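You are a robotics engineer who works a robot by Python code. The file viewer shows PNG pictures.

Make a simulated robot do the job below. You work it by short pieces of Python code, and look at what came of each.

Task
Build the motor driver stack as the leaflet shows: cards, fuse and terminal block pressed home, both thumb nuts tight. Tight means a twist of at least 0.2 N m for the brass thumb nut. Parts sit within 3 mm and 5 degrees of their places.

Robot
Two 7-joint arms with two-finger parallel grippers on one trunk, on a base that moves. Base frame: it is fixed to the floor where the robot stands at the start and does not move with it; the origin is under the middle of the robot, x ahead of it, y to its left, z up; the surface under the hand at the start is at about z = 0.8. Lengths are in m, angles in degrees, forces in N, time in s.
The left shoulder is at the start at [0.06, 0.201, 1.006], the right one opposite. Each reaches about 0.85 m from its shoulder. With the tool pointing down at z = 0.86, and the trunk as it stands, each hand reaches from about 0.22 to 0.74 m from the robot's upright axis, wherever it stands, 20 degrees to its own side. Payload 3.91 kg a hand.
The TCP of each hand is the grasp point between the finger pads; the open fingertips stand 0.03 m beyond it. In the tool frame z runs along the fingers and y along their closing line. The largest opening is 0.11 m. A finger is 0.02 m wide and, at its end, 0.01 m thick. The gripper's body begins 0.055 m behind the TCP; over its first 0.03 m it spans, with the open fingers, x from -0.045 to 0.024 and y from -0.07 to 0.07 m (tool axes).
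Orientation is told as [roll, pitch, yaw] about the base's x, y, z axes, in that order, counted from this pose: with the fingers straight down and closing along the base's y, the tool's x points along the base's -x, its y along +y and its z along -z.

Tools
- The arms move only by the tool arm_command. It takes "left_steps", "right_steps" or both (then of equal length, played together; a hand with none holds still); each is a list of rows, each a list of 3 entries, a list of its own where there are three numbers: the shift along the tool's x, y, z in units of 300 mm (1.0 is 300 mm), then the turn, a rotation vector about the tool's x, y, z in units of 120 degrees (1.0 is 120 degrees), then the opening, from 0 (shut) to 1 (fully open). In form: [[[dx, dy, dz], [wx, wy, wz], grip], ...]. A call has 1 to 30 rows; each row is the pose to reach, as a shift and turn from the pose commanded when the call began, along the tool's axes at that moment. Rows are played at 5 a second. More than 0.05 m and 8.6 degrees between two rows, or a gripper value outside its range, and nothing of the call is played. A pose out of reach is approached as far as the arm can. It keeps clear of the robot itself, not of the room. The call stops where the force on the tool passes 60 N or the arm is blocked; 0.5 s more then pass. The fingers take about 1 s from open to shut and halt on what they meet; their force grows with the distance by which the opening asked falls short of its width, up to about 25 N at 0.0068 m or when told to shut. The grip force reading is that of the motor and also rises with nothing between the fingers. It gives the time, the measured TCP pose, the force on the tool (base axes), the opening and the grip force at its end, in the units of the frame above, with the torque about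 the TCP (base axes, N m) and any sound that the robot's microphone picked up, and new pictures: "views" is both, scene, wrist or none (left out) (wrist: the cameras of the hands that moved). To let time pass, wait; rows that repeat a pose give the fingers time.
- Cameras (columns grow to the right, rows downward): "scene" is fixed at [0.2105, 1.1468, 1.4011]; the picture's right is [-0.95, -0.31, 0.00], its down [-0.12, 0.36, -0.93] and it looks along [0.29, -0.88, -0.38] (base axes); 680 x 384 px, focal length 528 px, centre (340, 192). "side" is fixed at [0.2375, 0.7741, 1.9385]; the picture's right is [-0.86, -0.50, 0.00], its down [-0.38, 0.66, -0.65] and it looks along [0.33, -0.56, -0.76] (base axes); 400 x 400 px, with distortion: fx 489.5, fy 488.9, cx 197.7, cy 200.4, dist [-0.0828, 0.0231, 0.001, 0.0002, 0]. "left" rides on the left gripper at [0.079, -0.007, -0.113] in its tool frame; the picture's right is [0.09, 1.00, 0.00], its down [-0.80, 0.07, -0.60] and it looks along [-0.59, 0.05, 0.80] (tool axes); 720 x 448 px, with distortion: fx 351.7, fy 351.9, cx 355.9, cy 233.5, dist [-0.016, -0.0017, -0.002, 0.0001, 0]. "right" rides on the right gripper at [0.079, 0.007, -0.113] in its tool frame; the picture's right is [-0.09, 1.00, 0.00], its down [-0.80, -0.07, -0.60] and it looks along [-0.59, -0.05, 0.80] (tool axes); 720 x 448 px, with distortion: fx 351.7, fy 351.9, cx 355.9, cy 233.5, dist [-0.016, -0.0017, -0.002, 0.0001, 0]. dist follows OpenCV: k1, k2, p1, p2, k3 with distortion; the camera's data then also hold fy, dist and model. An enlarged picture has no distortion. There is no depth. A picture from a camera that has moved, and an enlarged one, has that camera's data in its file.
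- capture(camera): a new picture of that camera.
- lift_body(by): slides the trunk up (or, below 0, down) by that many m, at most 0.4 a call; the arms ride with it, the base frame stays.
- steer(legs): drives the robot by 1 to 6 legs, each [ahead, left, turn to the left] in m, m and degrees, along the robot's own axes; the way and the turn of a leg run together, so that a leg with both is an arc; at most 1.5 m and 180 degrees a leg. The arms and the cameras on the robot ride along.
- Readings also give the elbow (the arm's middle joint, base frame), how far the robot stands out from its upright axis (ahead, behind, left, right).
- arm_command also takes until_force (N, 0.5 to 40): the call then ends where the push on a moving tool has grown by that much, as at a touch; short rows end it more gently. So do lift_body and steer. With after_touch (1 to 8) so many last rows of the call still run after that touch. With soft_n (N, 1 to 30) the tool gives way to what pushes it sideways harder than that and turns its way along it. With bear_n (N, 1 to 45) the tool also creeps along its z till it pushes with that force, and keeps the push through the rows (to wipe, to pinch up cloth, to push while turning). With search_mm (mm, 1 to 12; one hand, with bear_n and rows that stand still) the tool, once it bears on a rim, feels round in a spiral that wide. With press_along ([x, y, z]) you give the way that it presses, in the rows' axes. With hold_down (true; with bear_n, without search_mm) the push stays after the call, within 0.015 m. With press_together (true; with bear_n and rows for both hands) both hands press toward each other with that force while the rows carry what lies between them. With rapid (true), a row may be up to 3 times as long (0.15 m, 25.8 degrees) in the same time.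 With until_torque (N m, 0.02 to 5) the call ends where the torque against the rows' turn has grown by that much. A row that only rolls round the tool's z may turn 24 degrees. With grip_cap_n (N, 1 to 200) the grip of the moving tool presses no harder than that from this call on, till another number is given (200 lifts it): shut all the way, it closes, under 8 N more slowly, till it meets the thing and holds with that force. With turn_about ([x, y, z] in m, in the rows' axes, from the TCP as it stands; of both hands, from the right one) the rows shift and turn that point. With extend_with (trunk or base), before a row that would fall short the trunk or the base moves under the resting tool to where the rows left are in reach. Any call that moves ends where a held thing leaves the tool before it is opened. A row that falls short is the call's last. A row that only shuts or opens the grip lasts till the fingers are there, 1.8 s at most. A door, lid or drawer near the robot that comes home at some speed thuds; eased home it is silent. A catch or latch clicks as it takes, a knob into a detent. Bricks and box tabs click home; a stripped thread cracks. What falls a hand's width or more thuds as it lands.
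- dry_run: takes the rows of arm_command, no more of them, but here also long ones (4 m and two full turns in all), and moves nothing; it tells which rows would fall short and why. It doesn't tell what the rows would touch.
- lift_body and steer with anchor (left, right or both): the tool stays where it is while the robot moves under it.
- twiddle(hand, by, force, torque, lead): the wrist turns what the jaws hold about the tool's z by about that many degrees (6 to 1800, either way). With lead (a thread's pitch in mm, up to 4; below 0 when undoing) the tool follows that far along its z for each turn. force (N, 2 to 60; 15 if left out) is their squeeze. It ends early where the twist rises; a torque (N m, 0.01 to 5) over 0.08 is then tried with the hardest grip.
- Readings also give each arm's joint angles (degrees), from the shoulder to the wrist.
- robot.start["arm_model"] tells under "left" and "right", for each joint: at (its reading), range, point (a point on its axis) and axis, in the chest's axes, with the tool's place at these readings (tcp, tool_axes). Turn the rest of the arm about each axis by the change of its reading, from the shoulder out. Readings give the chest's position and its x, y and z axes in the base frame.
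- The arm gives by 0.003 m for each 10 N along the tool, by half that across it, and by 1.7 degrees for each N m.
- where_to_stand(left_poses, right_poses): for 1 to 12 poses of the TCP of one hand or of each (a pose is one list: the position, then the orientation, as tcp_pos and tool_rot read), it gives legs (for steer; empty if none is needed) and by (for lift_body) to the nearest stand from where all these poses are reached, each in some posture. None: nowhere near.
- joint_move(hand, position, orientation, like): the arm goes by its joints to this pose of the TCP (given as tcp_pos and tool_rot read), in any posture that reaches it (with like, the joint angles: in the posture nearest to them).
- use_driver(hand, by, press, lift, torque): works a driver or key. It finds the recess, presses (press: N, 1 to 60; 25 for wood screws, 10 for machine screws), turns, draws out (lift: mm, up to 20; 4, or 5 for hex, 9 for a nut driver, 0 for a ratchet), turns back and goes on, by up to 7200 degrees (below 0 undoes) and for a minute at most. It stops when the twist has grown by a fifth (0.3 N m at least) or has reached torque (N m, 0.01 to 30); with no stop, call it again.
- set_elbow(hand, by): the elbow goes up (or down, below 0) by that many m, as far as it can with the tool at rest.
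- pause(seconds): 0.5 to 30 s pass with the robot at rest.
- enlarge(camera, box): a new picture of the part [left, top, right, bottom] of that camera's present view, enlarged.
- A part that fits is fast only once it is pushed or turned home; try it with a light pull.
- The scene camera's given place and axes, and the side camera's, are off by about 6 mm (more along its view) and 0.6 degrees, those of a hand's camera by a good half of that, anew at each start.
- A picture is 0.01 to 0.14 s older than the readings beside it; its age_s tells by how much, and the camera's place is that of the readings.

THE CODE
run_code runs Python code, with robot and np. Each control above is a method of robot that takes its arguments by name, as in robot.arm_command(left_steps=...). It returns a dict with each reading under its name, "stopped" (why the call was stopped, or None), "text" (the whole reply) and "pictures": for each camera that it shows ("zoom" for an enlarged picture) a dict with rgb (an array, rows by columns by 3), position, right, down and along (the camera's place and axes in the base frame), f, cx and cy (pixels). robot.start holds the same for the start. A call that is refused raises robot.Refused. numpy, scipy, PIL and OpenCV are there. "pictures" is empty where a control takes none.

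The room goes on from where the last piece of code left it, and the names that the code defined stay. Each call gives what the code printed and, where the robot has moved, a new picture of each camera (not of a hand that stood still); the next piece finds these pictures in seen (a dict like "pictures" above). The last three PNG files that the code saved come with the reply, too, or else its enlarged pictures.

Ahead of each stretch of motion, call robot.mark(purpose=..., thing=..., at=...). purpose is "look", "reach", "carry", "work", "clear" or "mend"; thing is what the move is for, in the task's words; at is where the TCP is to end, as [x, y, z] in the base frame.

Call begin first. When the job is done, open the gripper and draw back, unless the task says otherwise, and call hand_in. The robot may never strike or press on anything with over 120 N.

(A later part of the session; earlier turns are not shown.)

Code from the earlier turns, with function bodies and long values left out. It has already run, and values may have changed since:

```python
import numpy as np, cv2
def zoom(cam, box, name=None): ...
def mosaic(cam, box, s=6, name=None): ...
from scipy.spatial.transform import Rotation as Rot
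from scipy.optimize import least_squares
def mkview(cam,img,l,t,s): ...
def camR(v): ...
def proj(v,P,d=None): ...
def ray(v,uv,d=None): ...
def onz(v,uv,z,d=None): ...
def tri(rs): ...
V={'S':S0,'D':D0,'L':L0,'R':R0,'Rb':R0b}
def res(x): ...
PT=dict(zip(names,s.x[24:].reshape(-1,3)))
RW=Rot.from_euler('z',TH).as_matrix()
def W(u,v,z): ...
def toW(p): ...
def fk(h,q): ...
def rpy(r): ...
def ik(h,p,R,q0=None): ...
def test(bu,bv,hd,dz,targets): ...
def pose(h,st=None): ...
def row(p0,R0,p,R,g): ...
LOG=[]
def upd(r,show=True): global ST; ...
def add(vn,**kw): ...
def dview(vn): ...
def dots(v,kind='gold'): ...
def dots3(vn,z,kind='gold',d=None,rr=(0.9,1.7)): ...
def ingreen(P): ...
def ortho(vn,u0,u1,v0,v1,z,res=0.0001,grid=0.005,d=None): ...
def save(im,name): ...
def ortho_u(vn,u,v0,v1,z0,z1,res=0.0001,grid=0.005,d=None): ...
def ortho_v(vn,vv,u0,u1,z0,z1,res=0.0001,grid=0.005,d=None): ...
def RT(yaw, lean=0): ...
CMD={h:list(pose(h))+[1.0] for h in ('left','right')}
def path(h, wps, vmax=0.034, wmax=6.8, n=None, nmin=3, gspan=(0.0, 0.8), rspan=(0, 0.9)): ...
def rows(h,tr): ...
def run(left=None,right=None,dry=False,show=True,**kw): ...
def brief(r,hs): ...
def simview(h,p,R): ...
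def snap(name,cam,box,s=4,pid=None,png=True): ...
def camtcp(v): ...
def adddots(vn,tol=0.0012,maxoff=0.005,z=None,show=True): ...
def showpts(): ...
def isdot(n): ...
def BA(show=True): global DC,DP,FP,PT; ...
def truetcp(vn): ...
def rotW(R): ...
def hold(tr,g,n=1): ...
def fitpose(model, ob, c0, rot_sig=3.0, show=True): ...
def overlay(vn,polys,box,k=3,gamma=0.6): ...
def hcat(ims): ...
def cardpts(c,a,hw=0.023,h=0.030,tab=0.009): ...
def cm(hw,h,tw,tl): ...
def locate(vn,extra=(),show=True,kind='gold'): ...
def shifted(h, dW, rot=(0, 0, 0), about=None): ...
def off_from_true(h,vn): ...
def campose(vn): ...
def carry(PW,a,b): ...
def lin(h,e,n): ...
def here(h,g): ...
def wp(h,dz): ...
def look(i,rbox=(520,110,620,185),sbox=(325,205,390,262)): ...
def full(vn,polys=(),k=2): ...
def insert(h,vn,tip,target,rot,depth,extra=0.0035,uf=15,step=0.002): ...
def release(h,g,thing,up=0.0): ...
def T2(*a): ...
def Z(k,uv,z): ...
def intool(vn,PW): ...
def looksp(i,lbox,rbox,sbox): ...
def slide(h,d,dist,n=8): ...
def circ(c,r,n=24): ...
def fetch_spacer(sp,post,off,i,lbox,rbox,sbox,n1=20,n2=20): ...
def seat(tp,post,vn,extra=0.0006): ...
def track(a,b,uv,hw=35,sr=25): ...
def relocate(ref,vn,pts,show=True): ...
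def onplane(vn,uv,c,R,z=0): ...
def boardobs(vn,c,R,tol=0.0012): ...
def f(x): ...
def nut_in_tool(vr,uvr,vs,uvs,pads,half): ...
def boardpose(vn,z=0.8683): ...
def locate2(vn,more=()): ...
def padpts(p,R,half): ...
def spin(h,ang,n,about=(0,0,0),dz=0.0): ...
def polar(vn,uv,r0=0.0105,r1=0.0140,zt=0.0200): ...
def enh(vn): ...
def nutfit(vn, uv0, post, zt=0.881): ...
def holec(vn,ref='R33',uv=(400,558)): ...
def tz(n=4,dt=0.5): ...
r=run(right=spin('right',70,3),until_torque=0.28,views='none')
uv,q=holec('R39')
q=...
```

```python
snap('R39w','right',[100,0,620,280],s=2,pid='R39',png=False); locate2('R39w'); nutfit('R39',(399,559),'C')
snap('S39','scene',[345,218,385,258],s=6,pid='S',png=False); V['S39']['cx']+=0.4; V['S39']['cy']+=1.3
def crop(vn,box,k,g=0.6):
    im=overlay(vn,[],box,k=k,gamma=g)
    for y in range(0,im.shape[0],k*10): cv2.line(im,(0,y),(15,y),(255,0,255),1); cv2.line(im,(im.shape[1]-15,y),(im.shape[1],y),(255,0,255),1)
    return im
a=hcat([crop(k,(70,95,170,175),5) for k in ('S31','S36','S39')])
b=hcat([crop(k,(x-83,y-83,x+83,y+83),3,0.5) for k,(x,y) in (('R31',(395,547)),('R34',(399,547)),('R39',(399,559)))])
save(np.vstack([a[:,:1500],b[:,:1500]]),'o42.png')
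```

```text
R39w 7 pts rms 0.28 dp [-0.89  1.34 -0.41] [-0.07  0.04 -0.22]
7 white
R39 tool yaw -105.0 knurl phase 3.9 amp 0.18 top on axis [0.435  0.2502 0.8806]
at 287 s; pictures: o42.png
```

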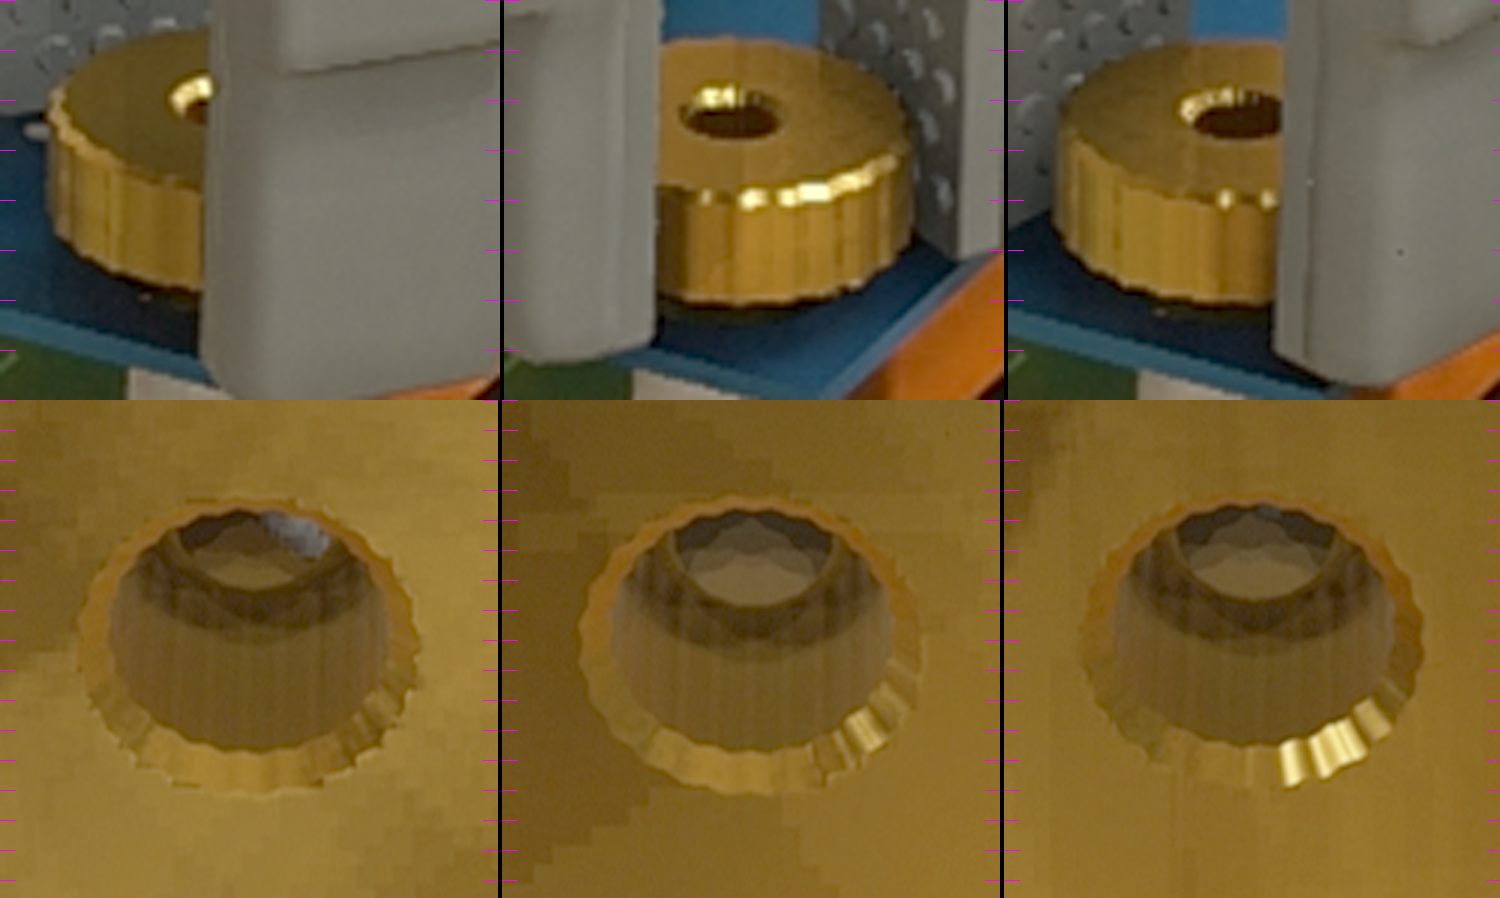

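```python
r=run(right=spin('right',12,1),until_torque=0.3,views='none')
snap('R40','right',[280,105,410,235],s=6,pid='R40',png=False)
uv,q=track('R39','R40',(399,559),hw=70); print(uv,q); nutfit('R40',tuple(uv),'C')
save(hcat([full('R39',k=1),full('R40',k=1)]),'o43.png')
```

```text
right t 287.9 tcpW [0.4348 0.2516 0.9011] cmdW [0.4348 0.2513 0.9011] rot [0.3, 0.0, -128.7] F [-0.8, 1.0, 0.7] T [-0.04, 0.02, 0.18] open 0.0241 grip 25.4 q [-76.4, 59.3, -41.9, 88.4, 24.7, 59.4, 162.2]
right joints allow a turn about the tool's z of: [30.0, -360.0]
chest position: [0.1215, 0.0017, 1.0058]
stops so far: 1
[407.5057 551.3521] 0.6694004
R40 tool yaw -117.3 knurl phase 1.9 amp 0.21 top on axis [0.4344 0.2506 0.8781]
at 288 s; pictures: scene, right, side, o43.png
```

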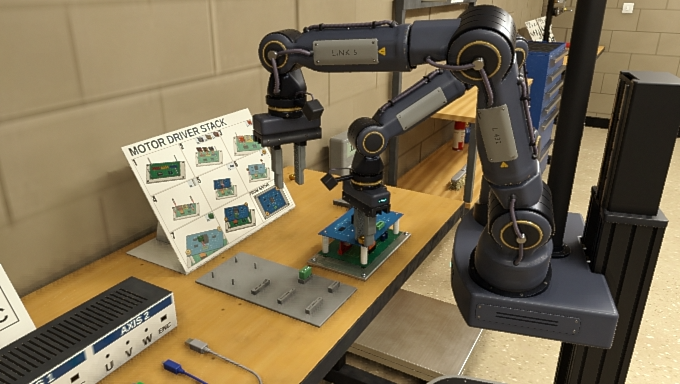

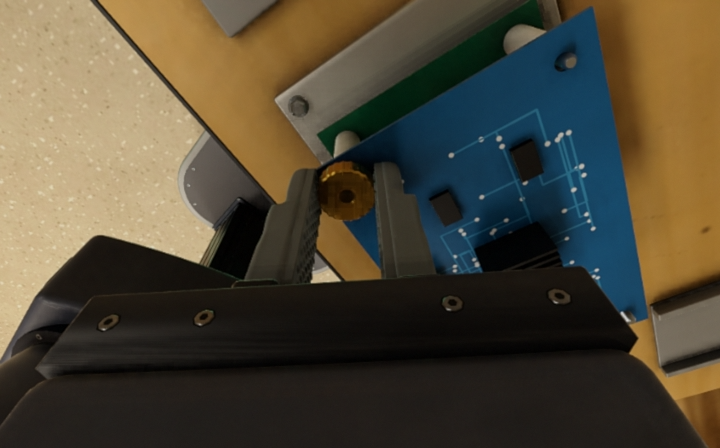

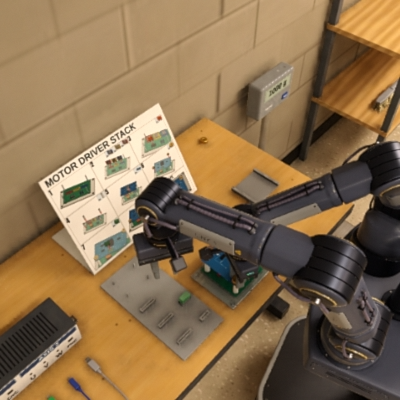

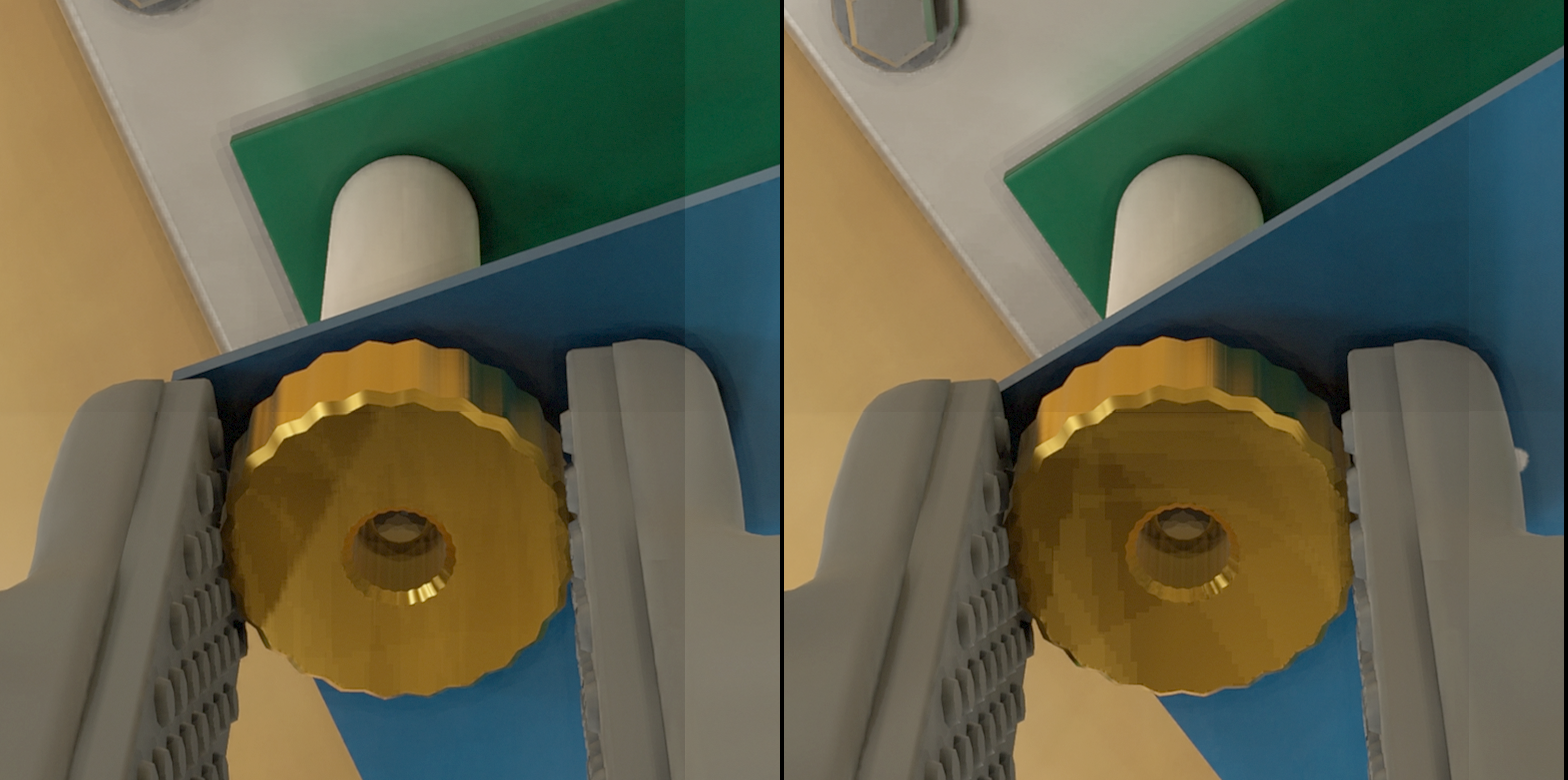

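```python
nutfit('R40',(399,555),'C')
b=tz(6,0.8); print('standing',b)
base=np.mean(b[-3:])
r=run(right=spin('right',14,1),until_torque=float(round(0.22-base,3)),views='none'); print('asked',0.22-base)
snap('R41','right',[280,105,410,235],s=6,pid='R41',png=False)
save(hcat([full('R40',k=1),full('R41',k=1)]),'o44.png')
```

```text
R40 tool yaw -117.3 knurl phase 4.4 amp 0.20 top on axis [0.4339 0.251  0.8787]
standing [0.09, 0.06, 0.05, 0.06, 0.08, 0.07]
right t 293.3 tcpW [0.4349 0.2516 0.9013] cmdW [0.4348 0.2513 0.9011] rot [0.2, 0.0, -142.6] F [-2.8, 0.6, 0.2] T [0.02, 0.08, 0.1] open 0.0243 grip 25.0 q [-80.9, 63.6, -50.6, 88.3, 34.0, 62.6, 169.6]
right joints allow a turn about the tool's z of: [20.0, -360.0]
chest position: [0.1212, 0.0015, 1.0059]
stops so far: 1
asked 0.15
at 293 s; pictures: scene, right, side, o44.png
```

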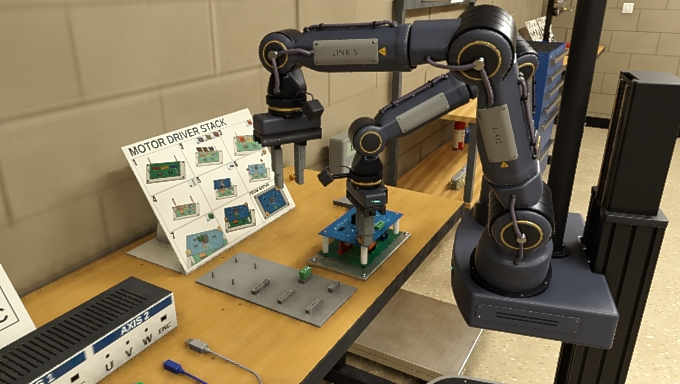

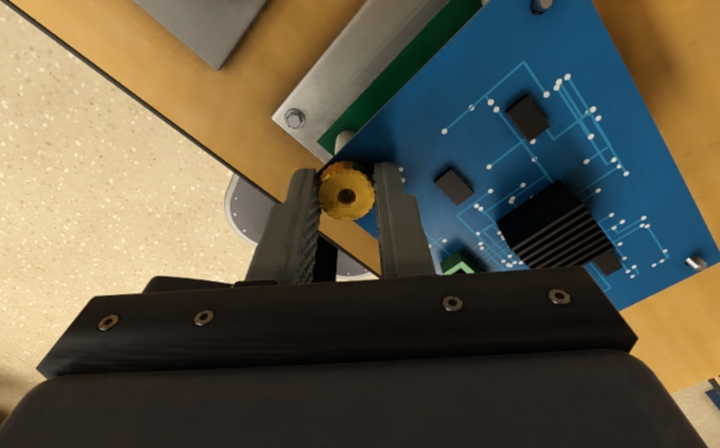

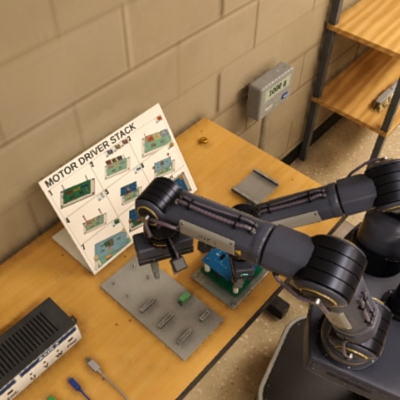

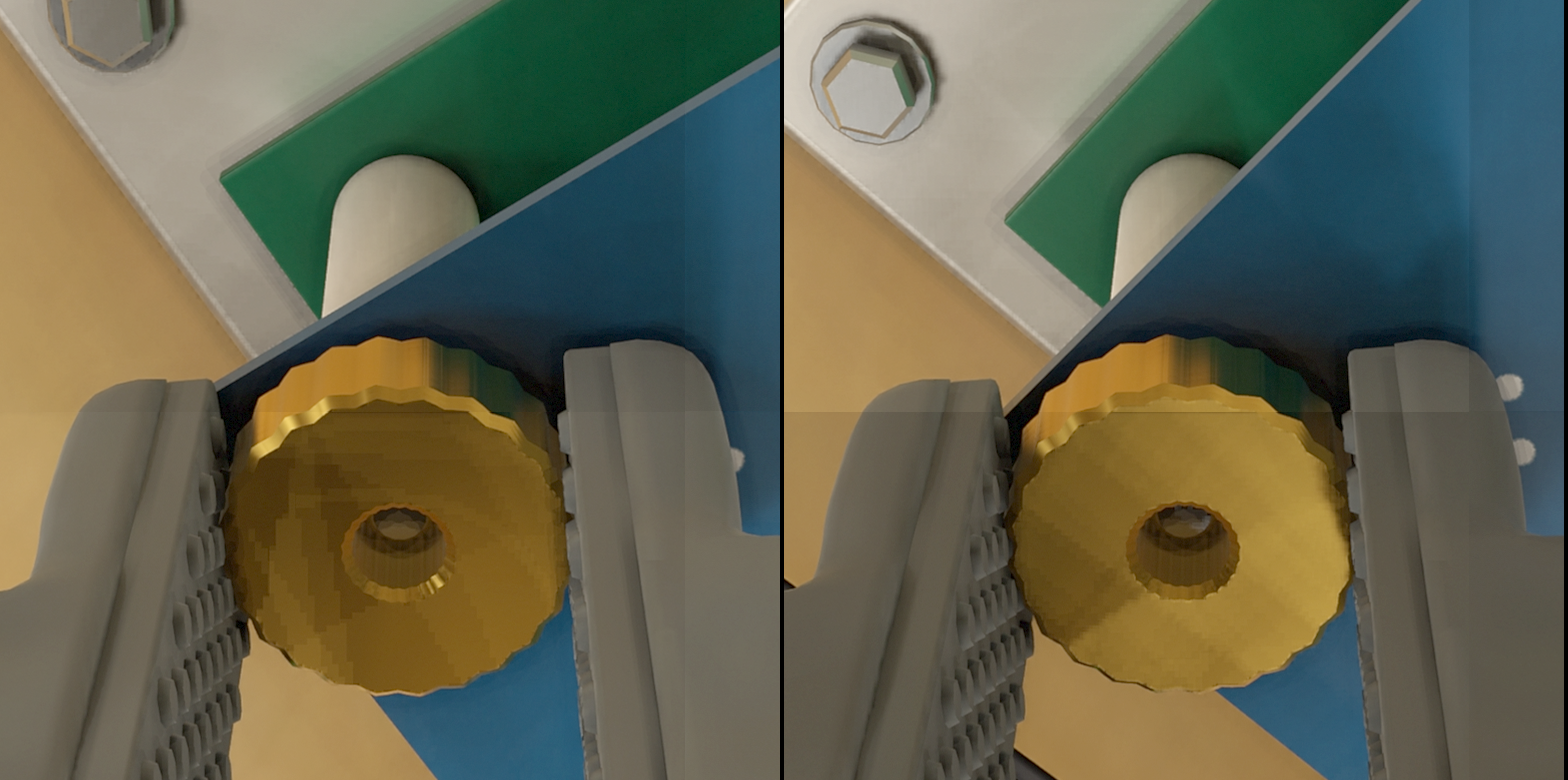

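```python
p0,R0_,_=CMD['right']; pc=p0+W(-0.0002,0.0001,0)
tr=[(p0,R0_,0.30)]+[(pc,R0_@Rot.from_euler('z',-a,degrees=True).as_matrix(),0.30) for a in (8,30,52,74,96,118,140,154,160)]
r=run(right=tr,views='none')
snap('R42','right',[280,105,410,235],s=6,pid='R42',png=False)
CMD['right'][2]=0.0
r=run(right=[here('right',0.0)]*3+spin('right',42,7),until_torque=0.21,views='none')
snap('R43','right',[280,105,410,235],s=6,pid='R43',png=False)
for vn in ('R42','R43'):
    uv,q=holec(vn); print(uv,q); nutfit(vn,tuple(uv),'C')
save(hcat([full('R42',k=1),full('R43',k=1)]),'o45.png')
```

```text
right t 296.2 tcpW [0.4339 0.2513 0.9013] cmdW [0.4346 0.2514 0.9011] rot [-0.2, -0.2, 17.3] F [0.7, -0.6, -0.1] T [0.01, -0.01, -0.01] open 0.0337 grip 0.0 q [-58.7, 51.4, -13.0, 88.8, -3.9, 55.7, 37.2]
right joints allow a turn about the tool's z of: [180.0, -250.0]
chest position: [0.1215, 0.0017, 1.0055]
stops so far: 1
right t 299.6 tcpW [0.4348 0.2519 0.9009] cmdW [0.4346 0.2514 0.9011] rot [-0.2, 0.0, -13.3] F [-0.2, 1.3, 0.4] T [0.02, 0.03, -0.08] open 0.0242 grip 25.1 q [-62.9, 52.6, -20.1, 88.3, 3.2, 56.1, 62.3]
right joints allow a turn about the tool's z of: [150.0, -280.0]
chest position: [0.1217, 0.0016, 1.0055]
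stops so far: 1
stopped in row 10 (right hand): the torque grew by the amount asked; the commanded pose is now the measured one
[394.0538 562.1234] 0.8950044
R42 tool yaw 28.7 knurl phase 3.1 amp 0.16 top on axis [0.4346 0.2513 0.8833]
[397.2695 545.4687] 0.972812
R43 tool yaw -1.8 knurl phase 3.5 amp 0.16 top on axis [0.4353 0.2522 0.881 ]
at 300 s; pictures: scene, right, side, o45.png
```

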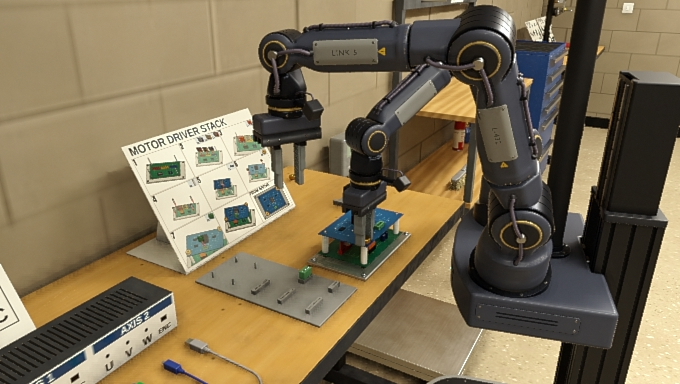

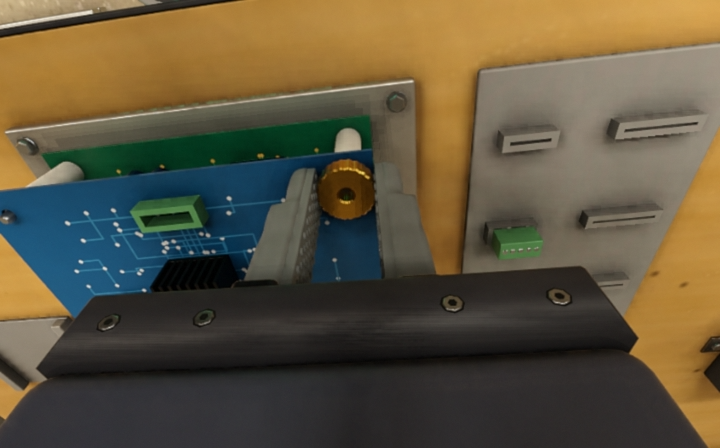

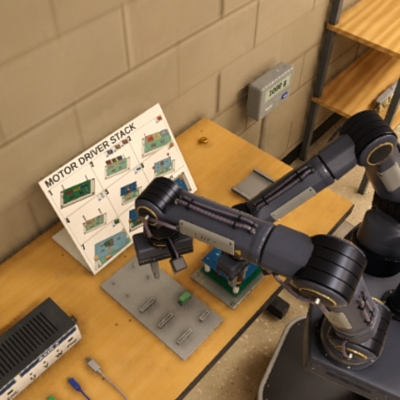

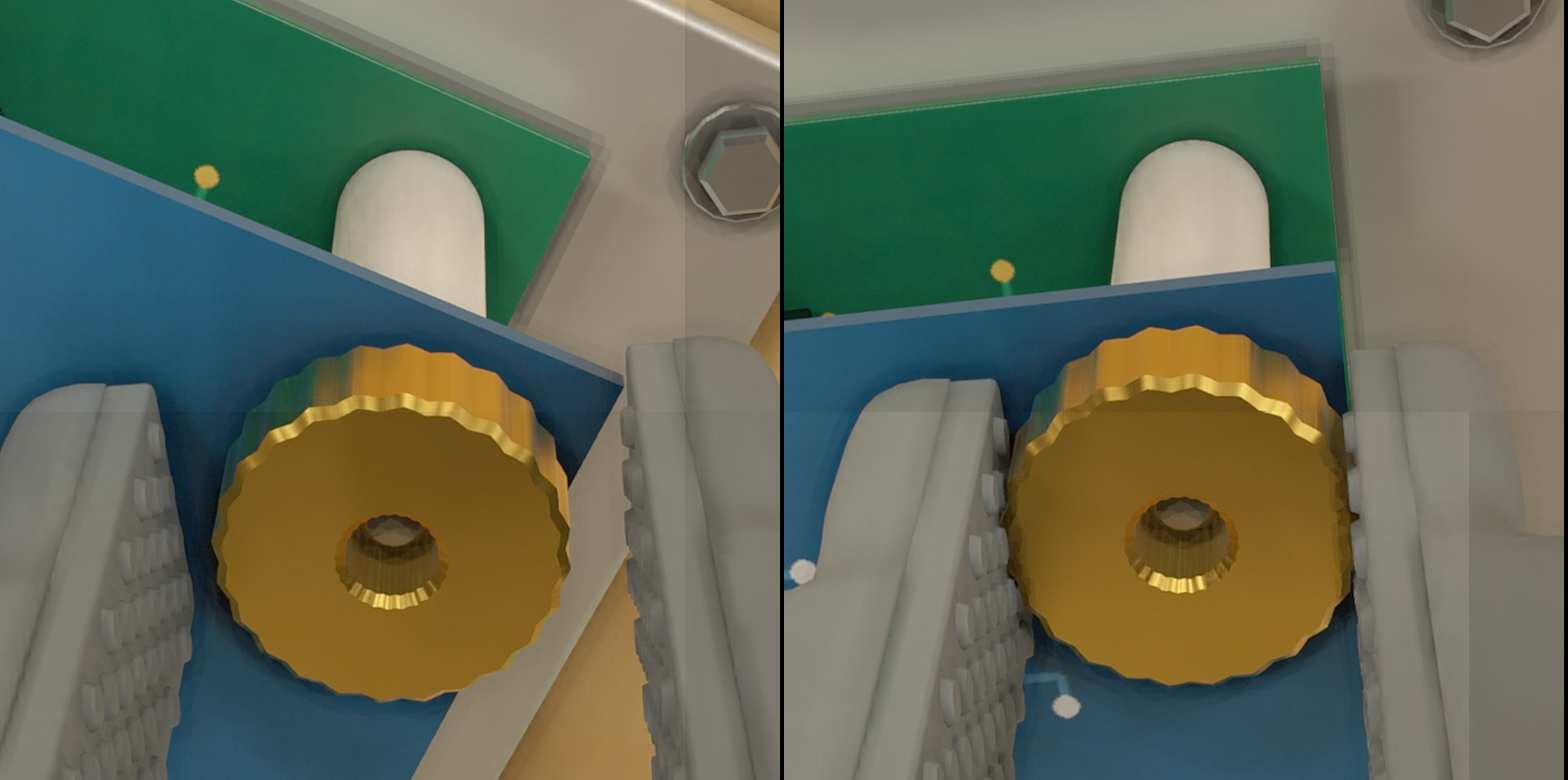

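```python
CMD['right']=[*pose('right'),0.0]
tr=spin('right',96,4)
r=run(right=tr+[tr[-1]],until_torque=0.35,views='none')
snap('R44','right',[280,105,410,235],s=6,pid='R44',png=False)
def holec2(vn):
    # centre of the bore's chamfer ring, from the nut's outline: far rim and both ends
    best=[track(ref,vn,uv,hw=62,sr=25) for ref,uv in (('R33',(400,558)),('R39',(399,559)),('R34',(399,547)),('R31',(395,547)))]
    return max(best,key=lambda b:b[1])
uv,q=holec2('R44'); print(uv,q); nutfit('R44',tuple(uv),'C')
save(full('R44',k=1),'o46.png')
```

```text
right t 301.4 tcpW [0.4355 0.2509 0.8999] cmdW [0.4348 0.2519 0.9009] rot [0.0, 0.1, -108.8] F [-0.3, 0.3, 0.4] T [0.03, -0.06, 0.16] open 0.0243 grip 25.4 q [-76.6, 59.4, -42.5, 88.5, 25.7, 59.5, 141.4]
right joints allow a turn about the tool's z of: [50.0, -360.0]
chest position: [0.1215, 0.0017, 1.0055]
stops so far: 1
[400.3898 555.2393] 0.9094161
R44 tool yaw -97.3 knurl phase 13.8 amp 0.18 top on axis [0.4351 0.2502 0.8811]
at 301 s; pictures: scene, right, side, o46.png
```

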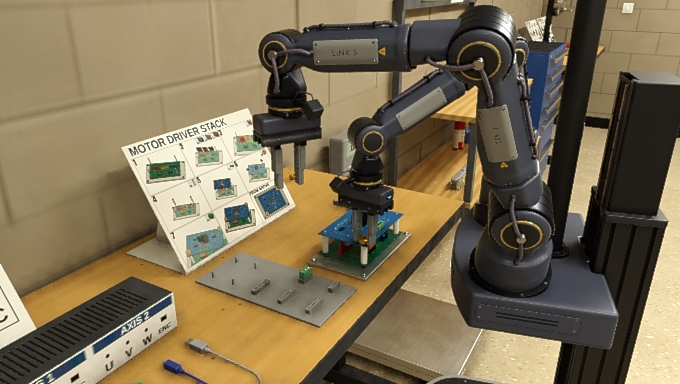

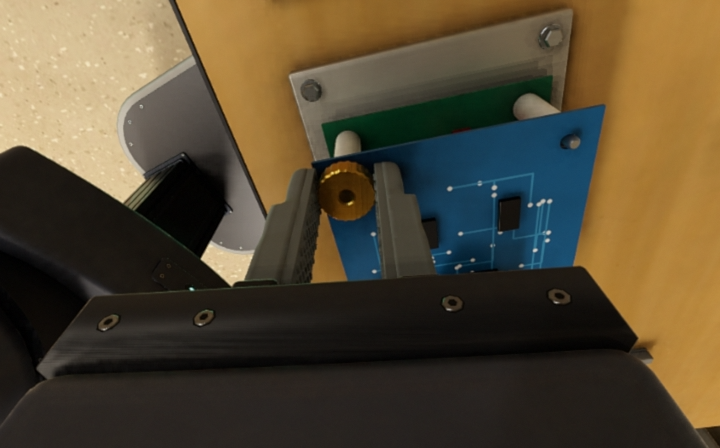

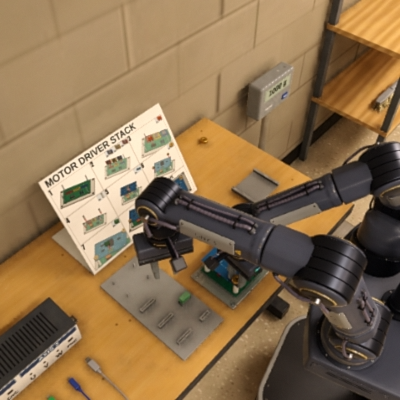

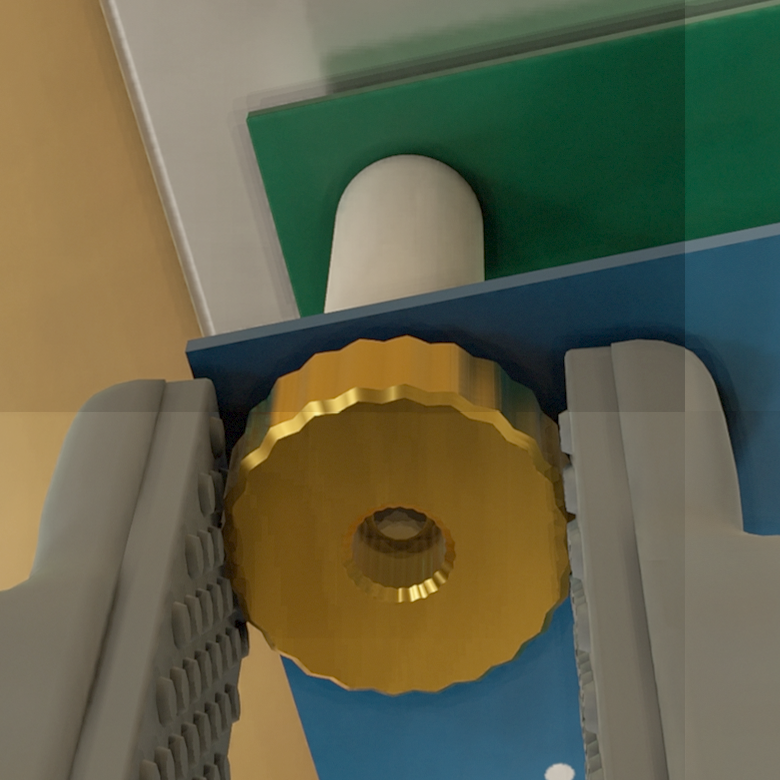

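```python
def nutfit2(vn,uv0=(399,555),zt=0.881):
    v=V[vn]; c=Z(vn,uv0,zt); p,R=truetcp(vn); far=np.degrees(np.arctan2(*toW(-R[:,0])[[1,0]]))
    for it in range(3):
        A=np.radians(far+np.arange(-52,52,0.25)); rs=np.linspace(0.0113,0.0140,110)
        AA,RR_=np.meshgrid(A,rs); P=np.stack([c[0]+RR_*np.cos(AA),c[1]+RR_*np.sin(AA),np.full_like(AA,zt-0.0005)],-1)@RW.T
        q=proj(v,P,dview(vn)).astype(np.float32); im=cv2.remap(v['rgb'],q[...,0],q[...,1],cv2.INTER_CUBIC).astype(float)
        sat=(im[...,0]-im[...,2])/(im.sum(-1)+5); sat=cv2.GaussianBlur(sat,(0,0),1.5)
        e=rs[np.argmin(np.gradient(sat,axis=0)[3:-3],axis=0)+3]; B=A-np.radians(far)
        M=np.stack([np.cos(B),np.sin(B),np.cos(24*A),np.sin(24*A)],1)
        k=least_squares(lambda k:(0.0125+M@k-e)*1e4,np.zeros(4),loss='soft_l1',x_scale=1e-4).x
        f_=np.radians(far); c=c+k[0]*np.array([np.cos(f_),np.sin(f_),0])+k[1]*np.array([-np.sin(f_),np.cos(f_),0])
    ph=np.degrees(np.arctan2(k[3],k[2]))/24%15; yaw=rotW(R)[2]
    print(vn,'yaw %.1f'%yaw,'phase %.1f'%ph,'in hand %.1f'%((yaw-ph)%15),'centre px',proj(v,RW@c,dview(vn)).round(1))
for vn in ['R32','R33a','R33','R34','R35','R36','R37','R38','R39','R40','R41','R42','R43','R44']: nutfit2(vn,(389,535) if vn=='R32' else (399,555))
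r=run(right=spin('right',7,1),views='none')
snap('R45','right',[280,105,410,235],s=6,pid='R45',png=False); nutfit2('R45')
save(hcat([full('R44',k=1),full('R45',k=1)]),'o47.png')
```

```text
R32 yaw 24.8 phase 1.3 in hand 8.6 centre px [388.6 534.5]
R33a yaw 24.8 phase 1.3 in hand 8.5 centre px [397. 554.]
R33 yaw 0.9 phase 6.6 in hand 9.3 centre px [401.6 558.5]
R34 yaw -119.2 phase 1.2 in hand 14.6 centre px [401.4 548.9]
R35 yaw 20.9 phase 1.7 in hand 4.3 centre px [401.  559.7]
R36 yaw -31.1 phase 13.9 in hand 0.0 centre px [398.7 559.2]
R37 yaw -32.8 phase 14.3 in hand 12.9 centre px [399.  557.4]
R38 yaw -35.4 phase 14.1 in hand 10.4 centre px [398.8 550.9]
R39 yaw -105.0 phase 4.6 in hand 10.3 centre px [395.9 559.4]
R40 yaw -117.3 phase 3.9 in hand 13.7 centre px [400.9 555.9]
R41 yaw -131.2 phase 3.4 in hand 0.4 centre px [400.1 554.1]
R42 yaw 28.7 phase 4.5 in hand 9.2 centre px [389.6 563.2]
R43 yaw -1.8 phase 2.7 in hand 10.5 centre px [400.2 545.7]
R44 yaw -97.3 phase 0.3 in hand 7.4 centre px [395. 556.]
right t 301.9 tcpW [0.4355 0.2499 0.9012] cmdW [0.4348 0.2519 0.9009] rot [-0.2, -0.2, -115.8] F [-1.1, -0.5, 0.5] T [0.02, 0.04, 0.15] open 0.0247 grip 25.1 q [-77.3, 60.1, -44.0, 88.4, 27.3, 60.3, 147.3]
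right joints allow a turn about the tool's z of: [40.0, -360.0]
chest position: [0.1213, 0.0017, 1.0055]
stops so far: 1
R45 yaw -104.4 phase 0.1 in hand 0.5 centre px [394.6 548.4]
at 302 s; pictures: scene, right, side, o47.png
```

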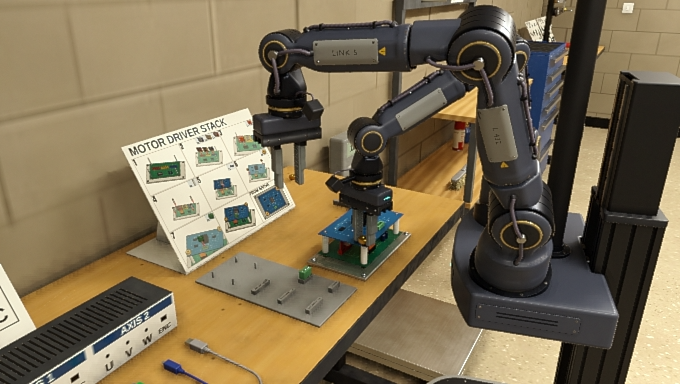

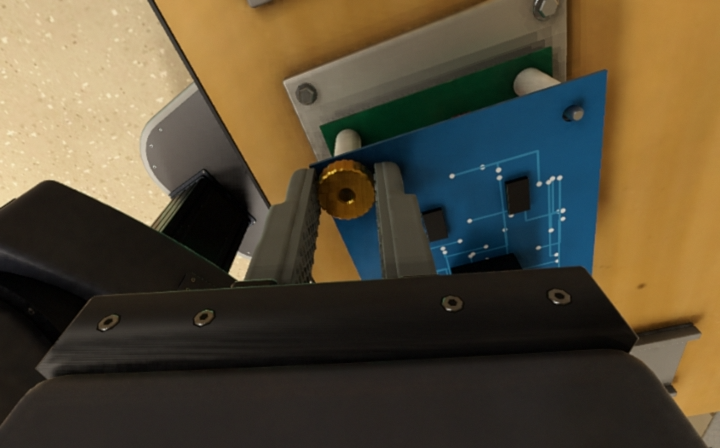

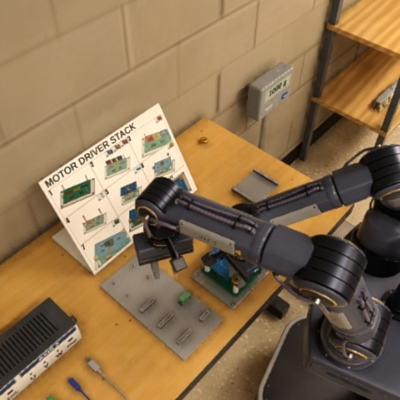

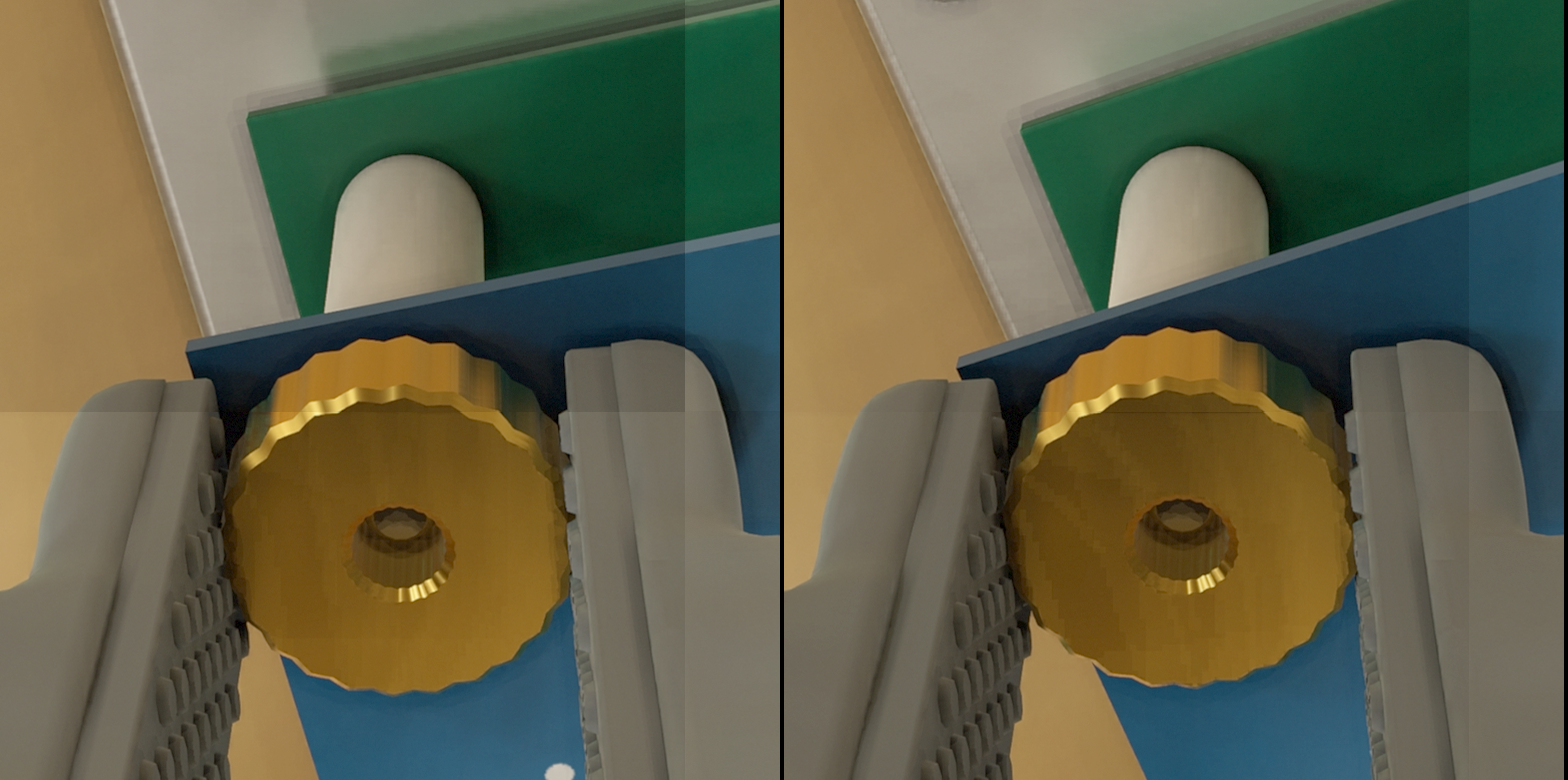

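```python
print('table back corner',Z('S',(630,35),0.80),'nut2',toW(PT['nut2']),Z('R1b',(398,1074),0.8127),Z('D',(682,85),0.8127),Z('S',(647,94),0.8127))
CMD['right']=[*pose('right'),0.0]
def nutpose(n,lean,back=0.0,zt=0.0210):
    R=RT(0,lean); return W(*n)-R[:,2]*zt+[0,0,back],R
N2=np.array([0.8917,-0.1419,0.8127])
for lean in (4,6,8,10):
    pa,R=nutpose(N2,lean,0.017); pb,_=nutpose(N2,lean)
    print(lean,toW(pb),end=' '); run(right=[(wp('right',0.05),CMD['right'][1],0.36),(W(0.72,-0.10,0.96),R,0.36),(pa+W(-0.01,0,0.04),R,0.36),(pa,R,0.36),(pb,R,0.36)],dry=True)
```

```text
table back corner [ 0.9742 -0.2451  0.8   ] nut2 [ 0.8918 -0.1418  0.8127] [ 0.8922 -0.1419  0.8127] [ 0.8913 -0.1414  0.8127] [ 0.891  -0.1412  0.8127]
4 [ 0.8902 -0.1419  0.8336] every row is in reach
6 [ 0.8895 -0.1419  0.8336] every row is in reach
8 [ 0.8888 -0.1419  0.8335] every row is in reach
10 [ 0.8881 -0.1419  0.8334] every row is in reach
at 302 s; pictures: scene, side
```

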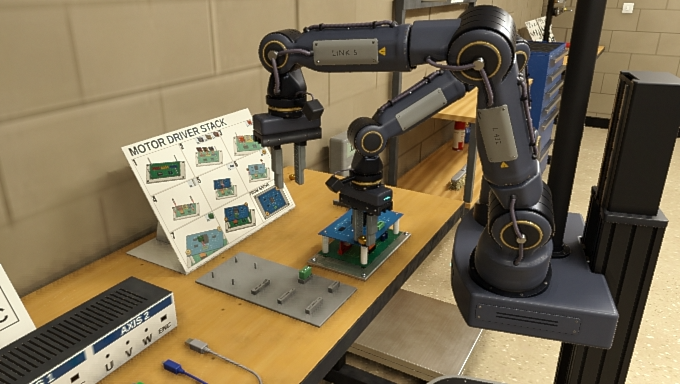

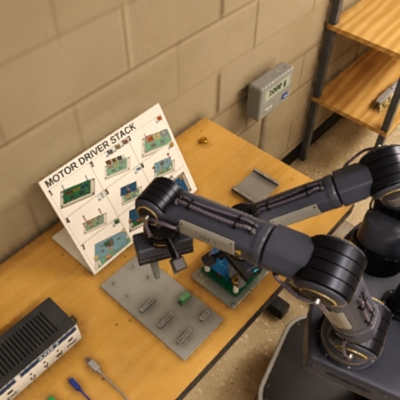

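```python
r=release('right',0.36,'thumb nut'); print(r['right_opening'])
pa,R=nutpose(N2+[-0.0005,0.001,0.001],7,0.018)
robot.mark(purpose="reach",thing="thumb nut",at=list(pa-[0,0,0.018]))
tr=path('right',[wp('right',0.035),wp('right',0.062)+W(0.02,-0.02,0),W(0.70,-0.09,0.965),pa+W(-0.02,0,0.075),pa+[0,0,0.025],(pa,R,0.36)],n=29,rspan=(0.08,0.88))
r=run(right=tr,views='none')
snap('R46','right',[280,105,410,235],s=6,pid='R46')
snap('S46','scene',[272,150,318,191],s=6,pid='S',png=False); V['S46']['cx']+=0.4; V['S46']['cy']+=1.3
save(full('S46',k=3),'o48.png')
print(toW(truetcp('R46')[0]),rotW(truetcp('R46')[1]))
```

```text
0.0393
right t 309.6 tcpW [ 0.8873 -0.1406  0.8535] cmdW [ 0.8886 -0.1409  0.8525] rot [0.4, -7.2, -11.9] F [0.1, -0.7, -0.3] T [0.0, -0.02, -0.03] open 0.0393 grip 0.0 q [6.0, 69.9, -23.2, 25.3, 2.5, 74.2, 1.0]
right joints allow a turn about the tool's z of: [170.0, -180.0]
chest position: [0.1243, 0.0006, 1.0066]
stops so far: 1
[ 0.888  -0.1421  0.8522] [ 0.2595 -7.2641 -0.4488]
at 310 s; pictures: scene, right, side, R46.png, o48.png
```

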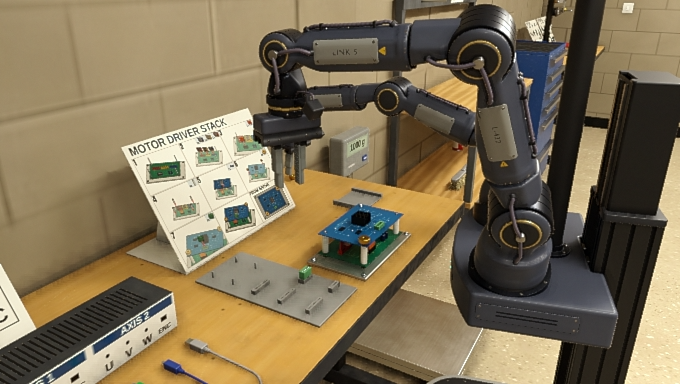

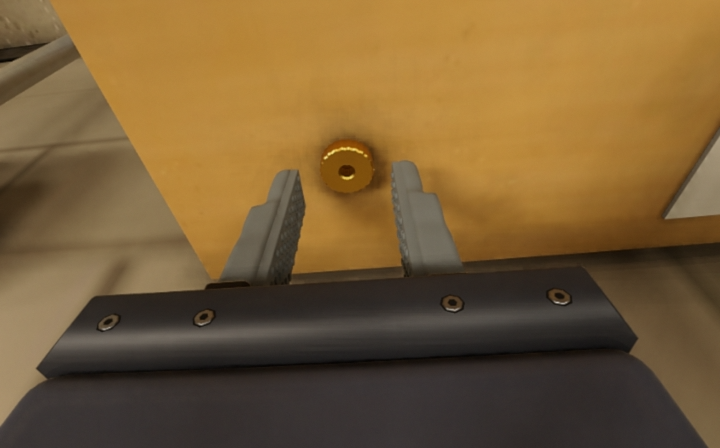

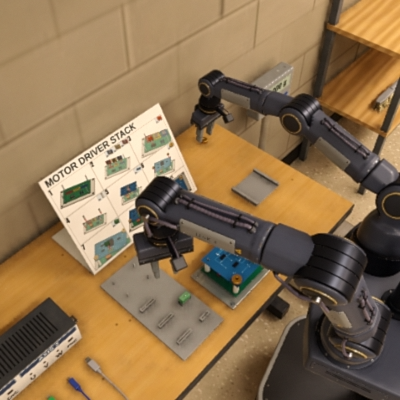

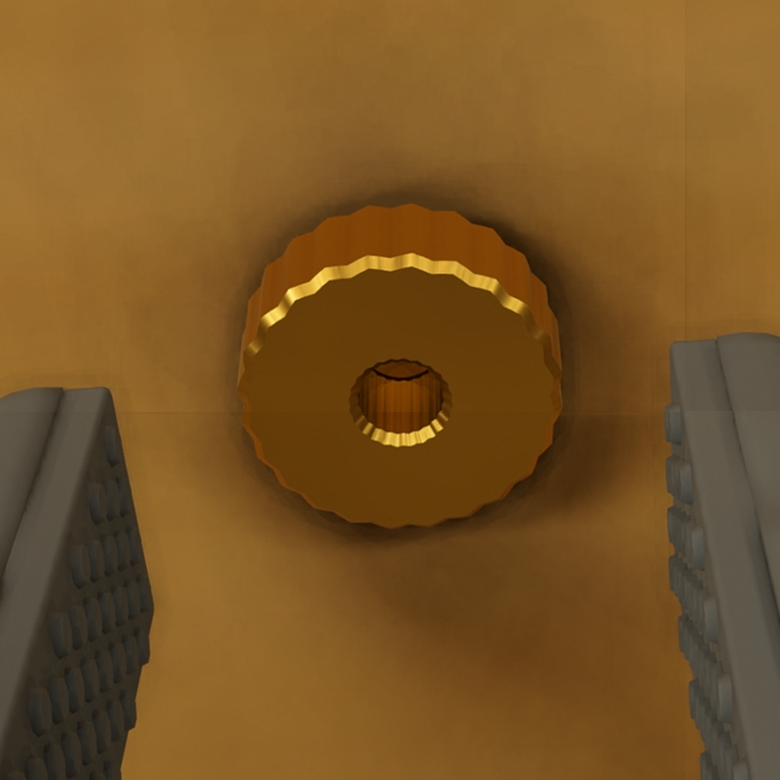

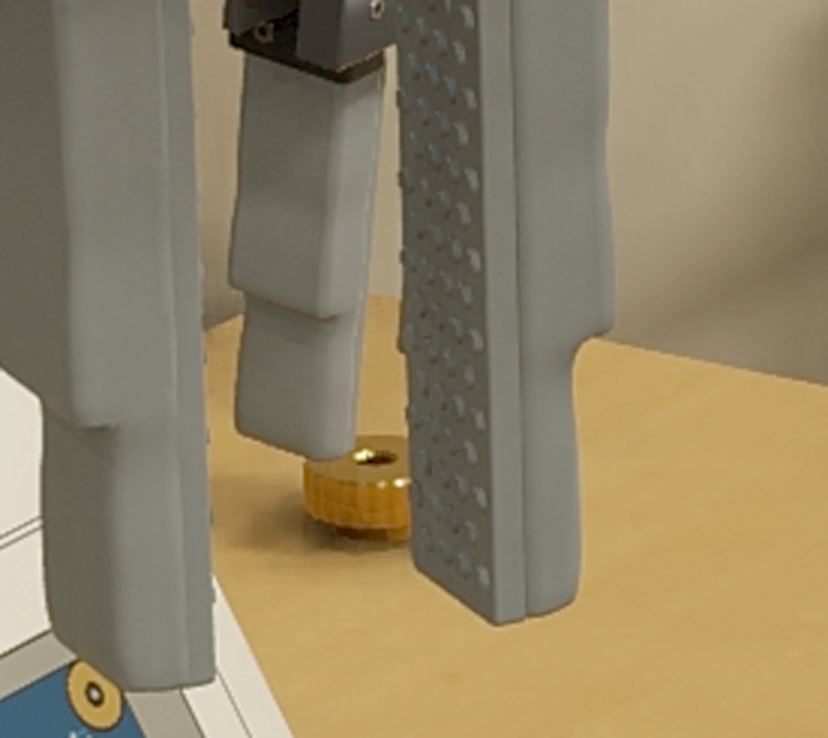

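```python
p,R=truetcp('R46'); nw=Z('R46',(401,403),0.8127-0.0006); n=intool('R46',nw); print(nw,n*1000,'dia',np.linalg.norm(Z('R46',(237,385),0.8114)-Z('R46',(562,388),0.8114)))
d=toW(R@(n-np.array([0,0,0.0210]))); print('move',d*1000)
e=shifted('right',d,(-0.25,0,0),nw)
r=run(right=hold(path('right',[e],n=4),0.0,1),views='none')
Rg=CMD['right'][1].copy()
if 0.022<r['right_opening']<0.027:
    g=W(0.5332-0.0008,0.0803+0.0010,0.8751+0.0035+0.0127)-Rg[:,2]*0.021
    robot.mark(purpose="carry",thing="thumb nut",at=list(g-[0,0,0.006]))
    tr=path('right',[wp('right',0.04)+W(-0.005,0,0),wp('right',0.105)+W(-0.04,0.01,0),g+W(0.025,-0.015,0.04),g+[0,0,0.016],(g,Rg,0.0)],n=23)
    r=run(right=tr,views='none')
    snap('R47w','right',[300,0,720,280],s=3,pid='R47',png=False); locate2('R47w')
    snap('R47','right',[280,105,410,235],s=6,pid='R47',png=False)
    snap('S47','scene',[342,182,382,222],s=6,pid='S',png=False); V['S47']['cx']+=0.4; V['S47']['cy']+=1.3
    save(hcat([full('S47',k=3),full('R47',k=1)]),'o49.png')
    print(toW(truetcp('R47')[0]),rotW(truetcp('R47')[1]))
```

```text
[ 0.8907 -0.142   0.8121] [ 2.3284 -0.1199 40.093 ] dia 0.025788899087636135
move [  0.1043  -0.0342 -19.2345]
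right t 311.4 tcpW [ 0.8867 -0.1411  0.8344] cmdW [ 0.8887 -0.1408  0.8333] rot [-0.2, -7.3, -11.8] F [-0.3, 0.7, -0.6] T [-0.03, 0.06, 0.05] open 0.0245 grip 24.7 q [6.2, 71.1, -23.3, 26.2, 2.2, 71.9, 1.2]
right joints allow a turn about the tool's z of: [180.0, -180.0]
chest position: [0.1244, 0.0005, 1.0066]
stops so far: 1
right t 316.9 tcpW [0.5276 0.0806 0.9102] cmdW [0.5298 0.0814 0.9121] rot [-0.2, -7.3, -11.8] F [0.3, 0.2, -1.0] T [0.02, 0.04, 0.01] open 0.0245 grip 25.4 q [-54.8, 35.6, -32.0, 108.9, -7.1, 43.8, 46.0]
right joints allow a turn about the tool's z of: [180.0, -250.0]
chest position: [0.1221, 0.0008, 1.0058]
stops so far: 1
R47w 16 pts rms 0.18 dp [-0.6  -1.47  1.88] [-0.1  -0.02 -0.08]
16 white
[0.5304 0.0805 0.91  ] [-0.2381 -7.3392 -0.2894]
at 317 s; pictures: scene, right, side, o49.png
```

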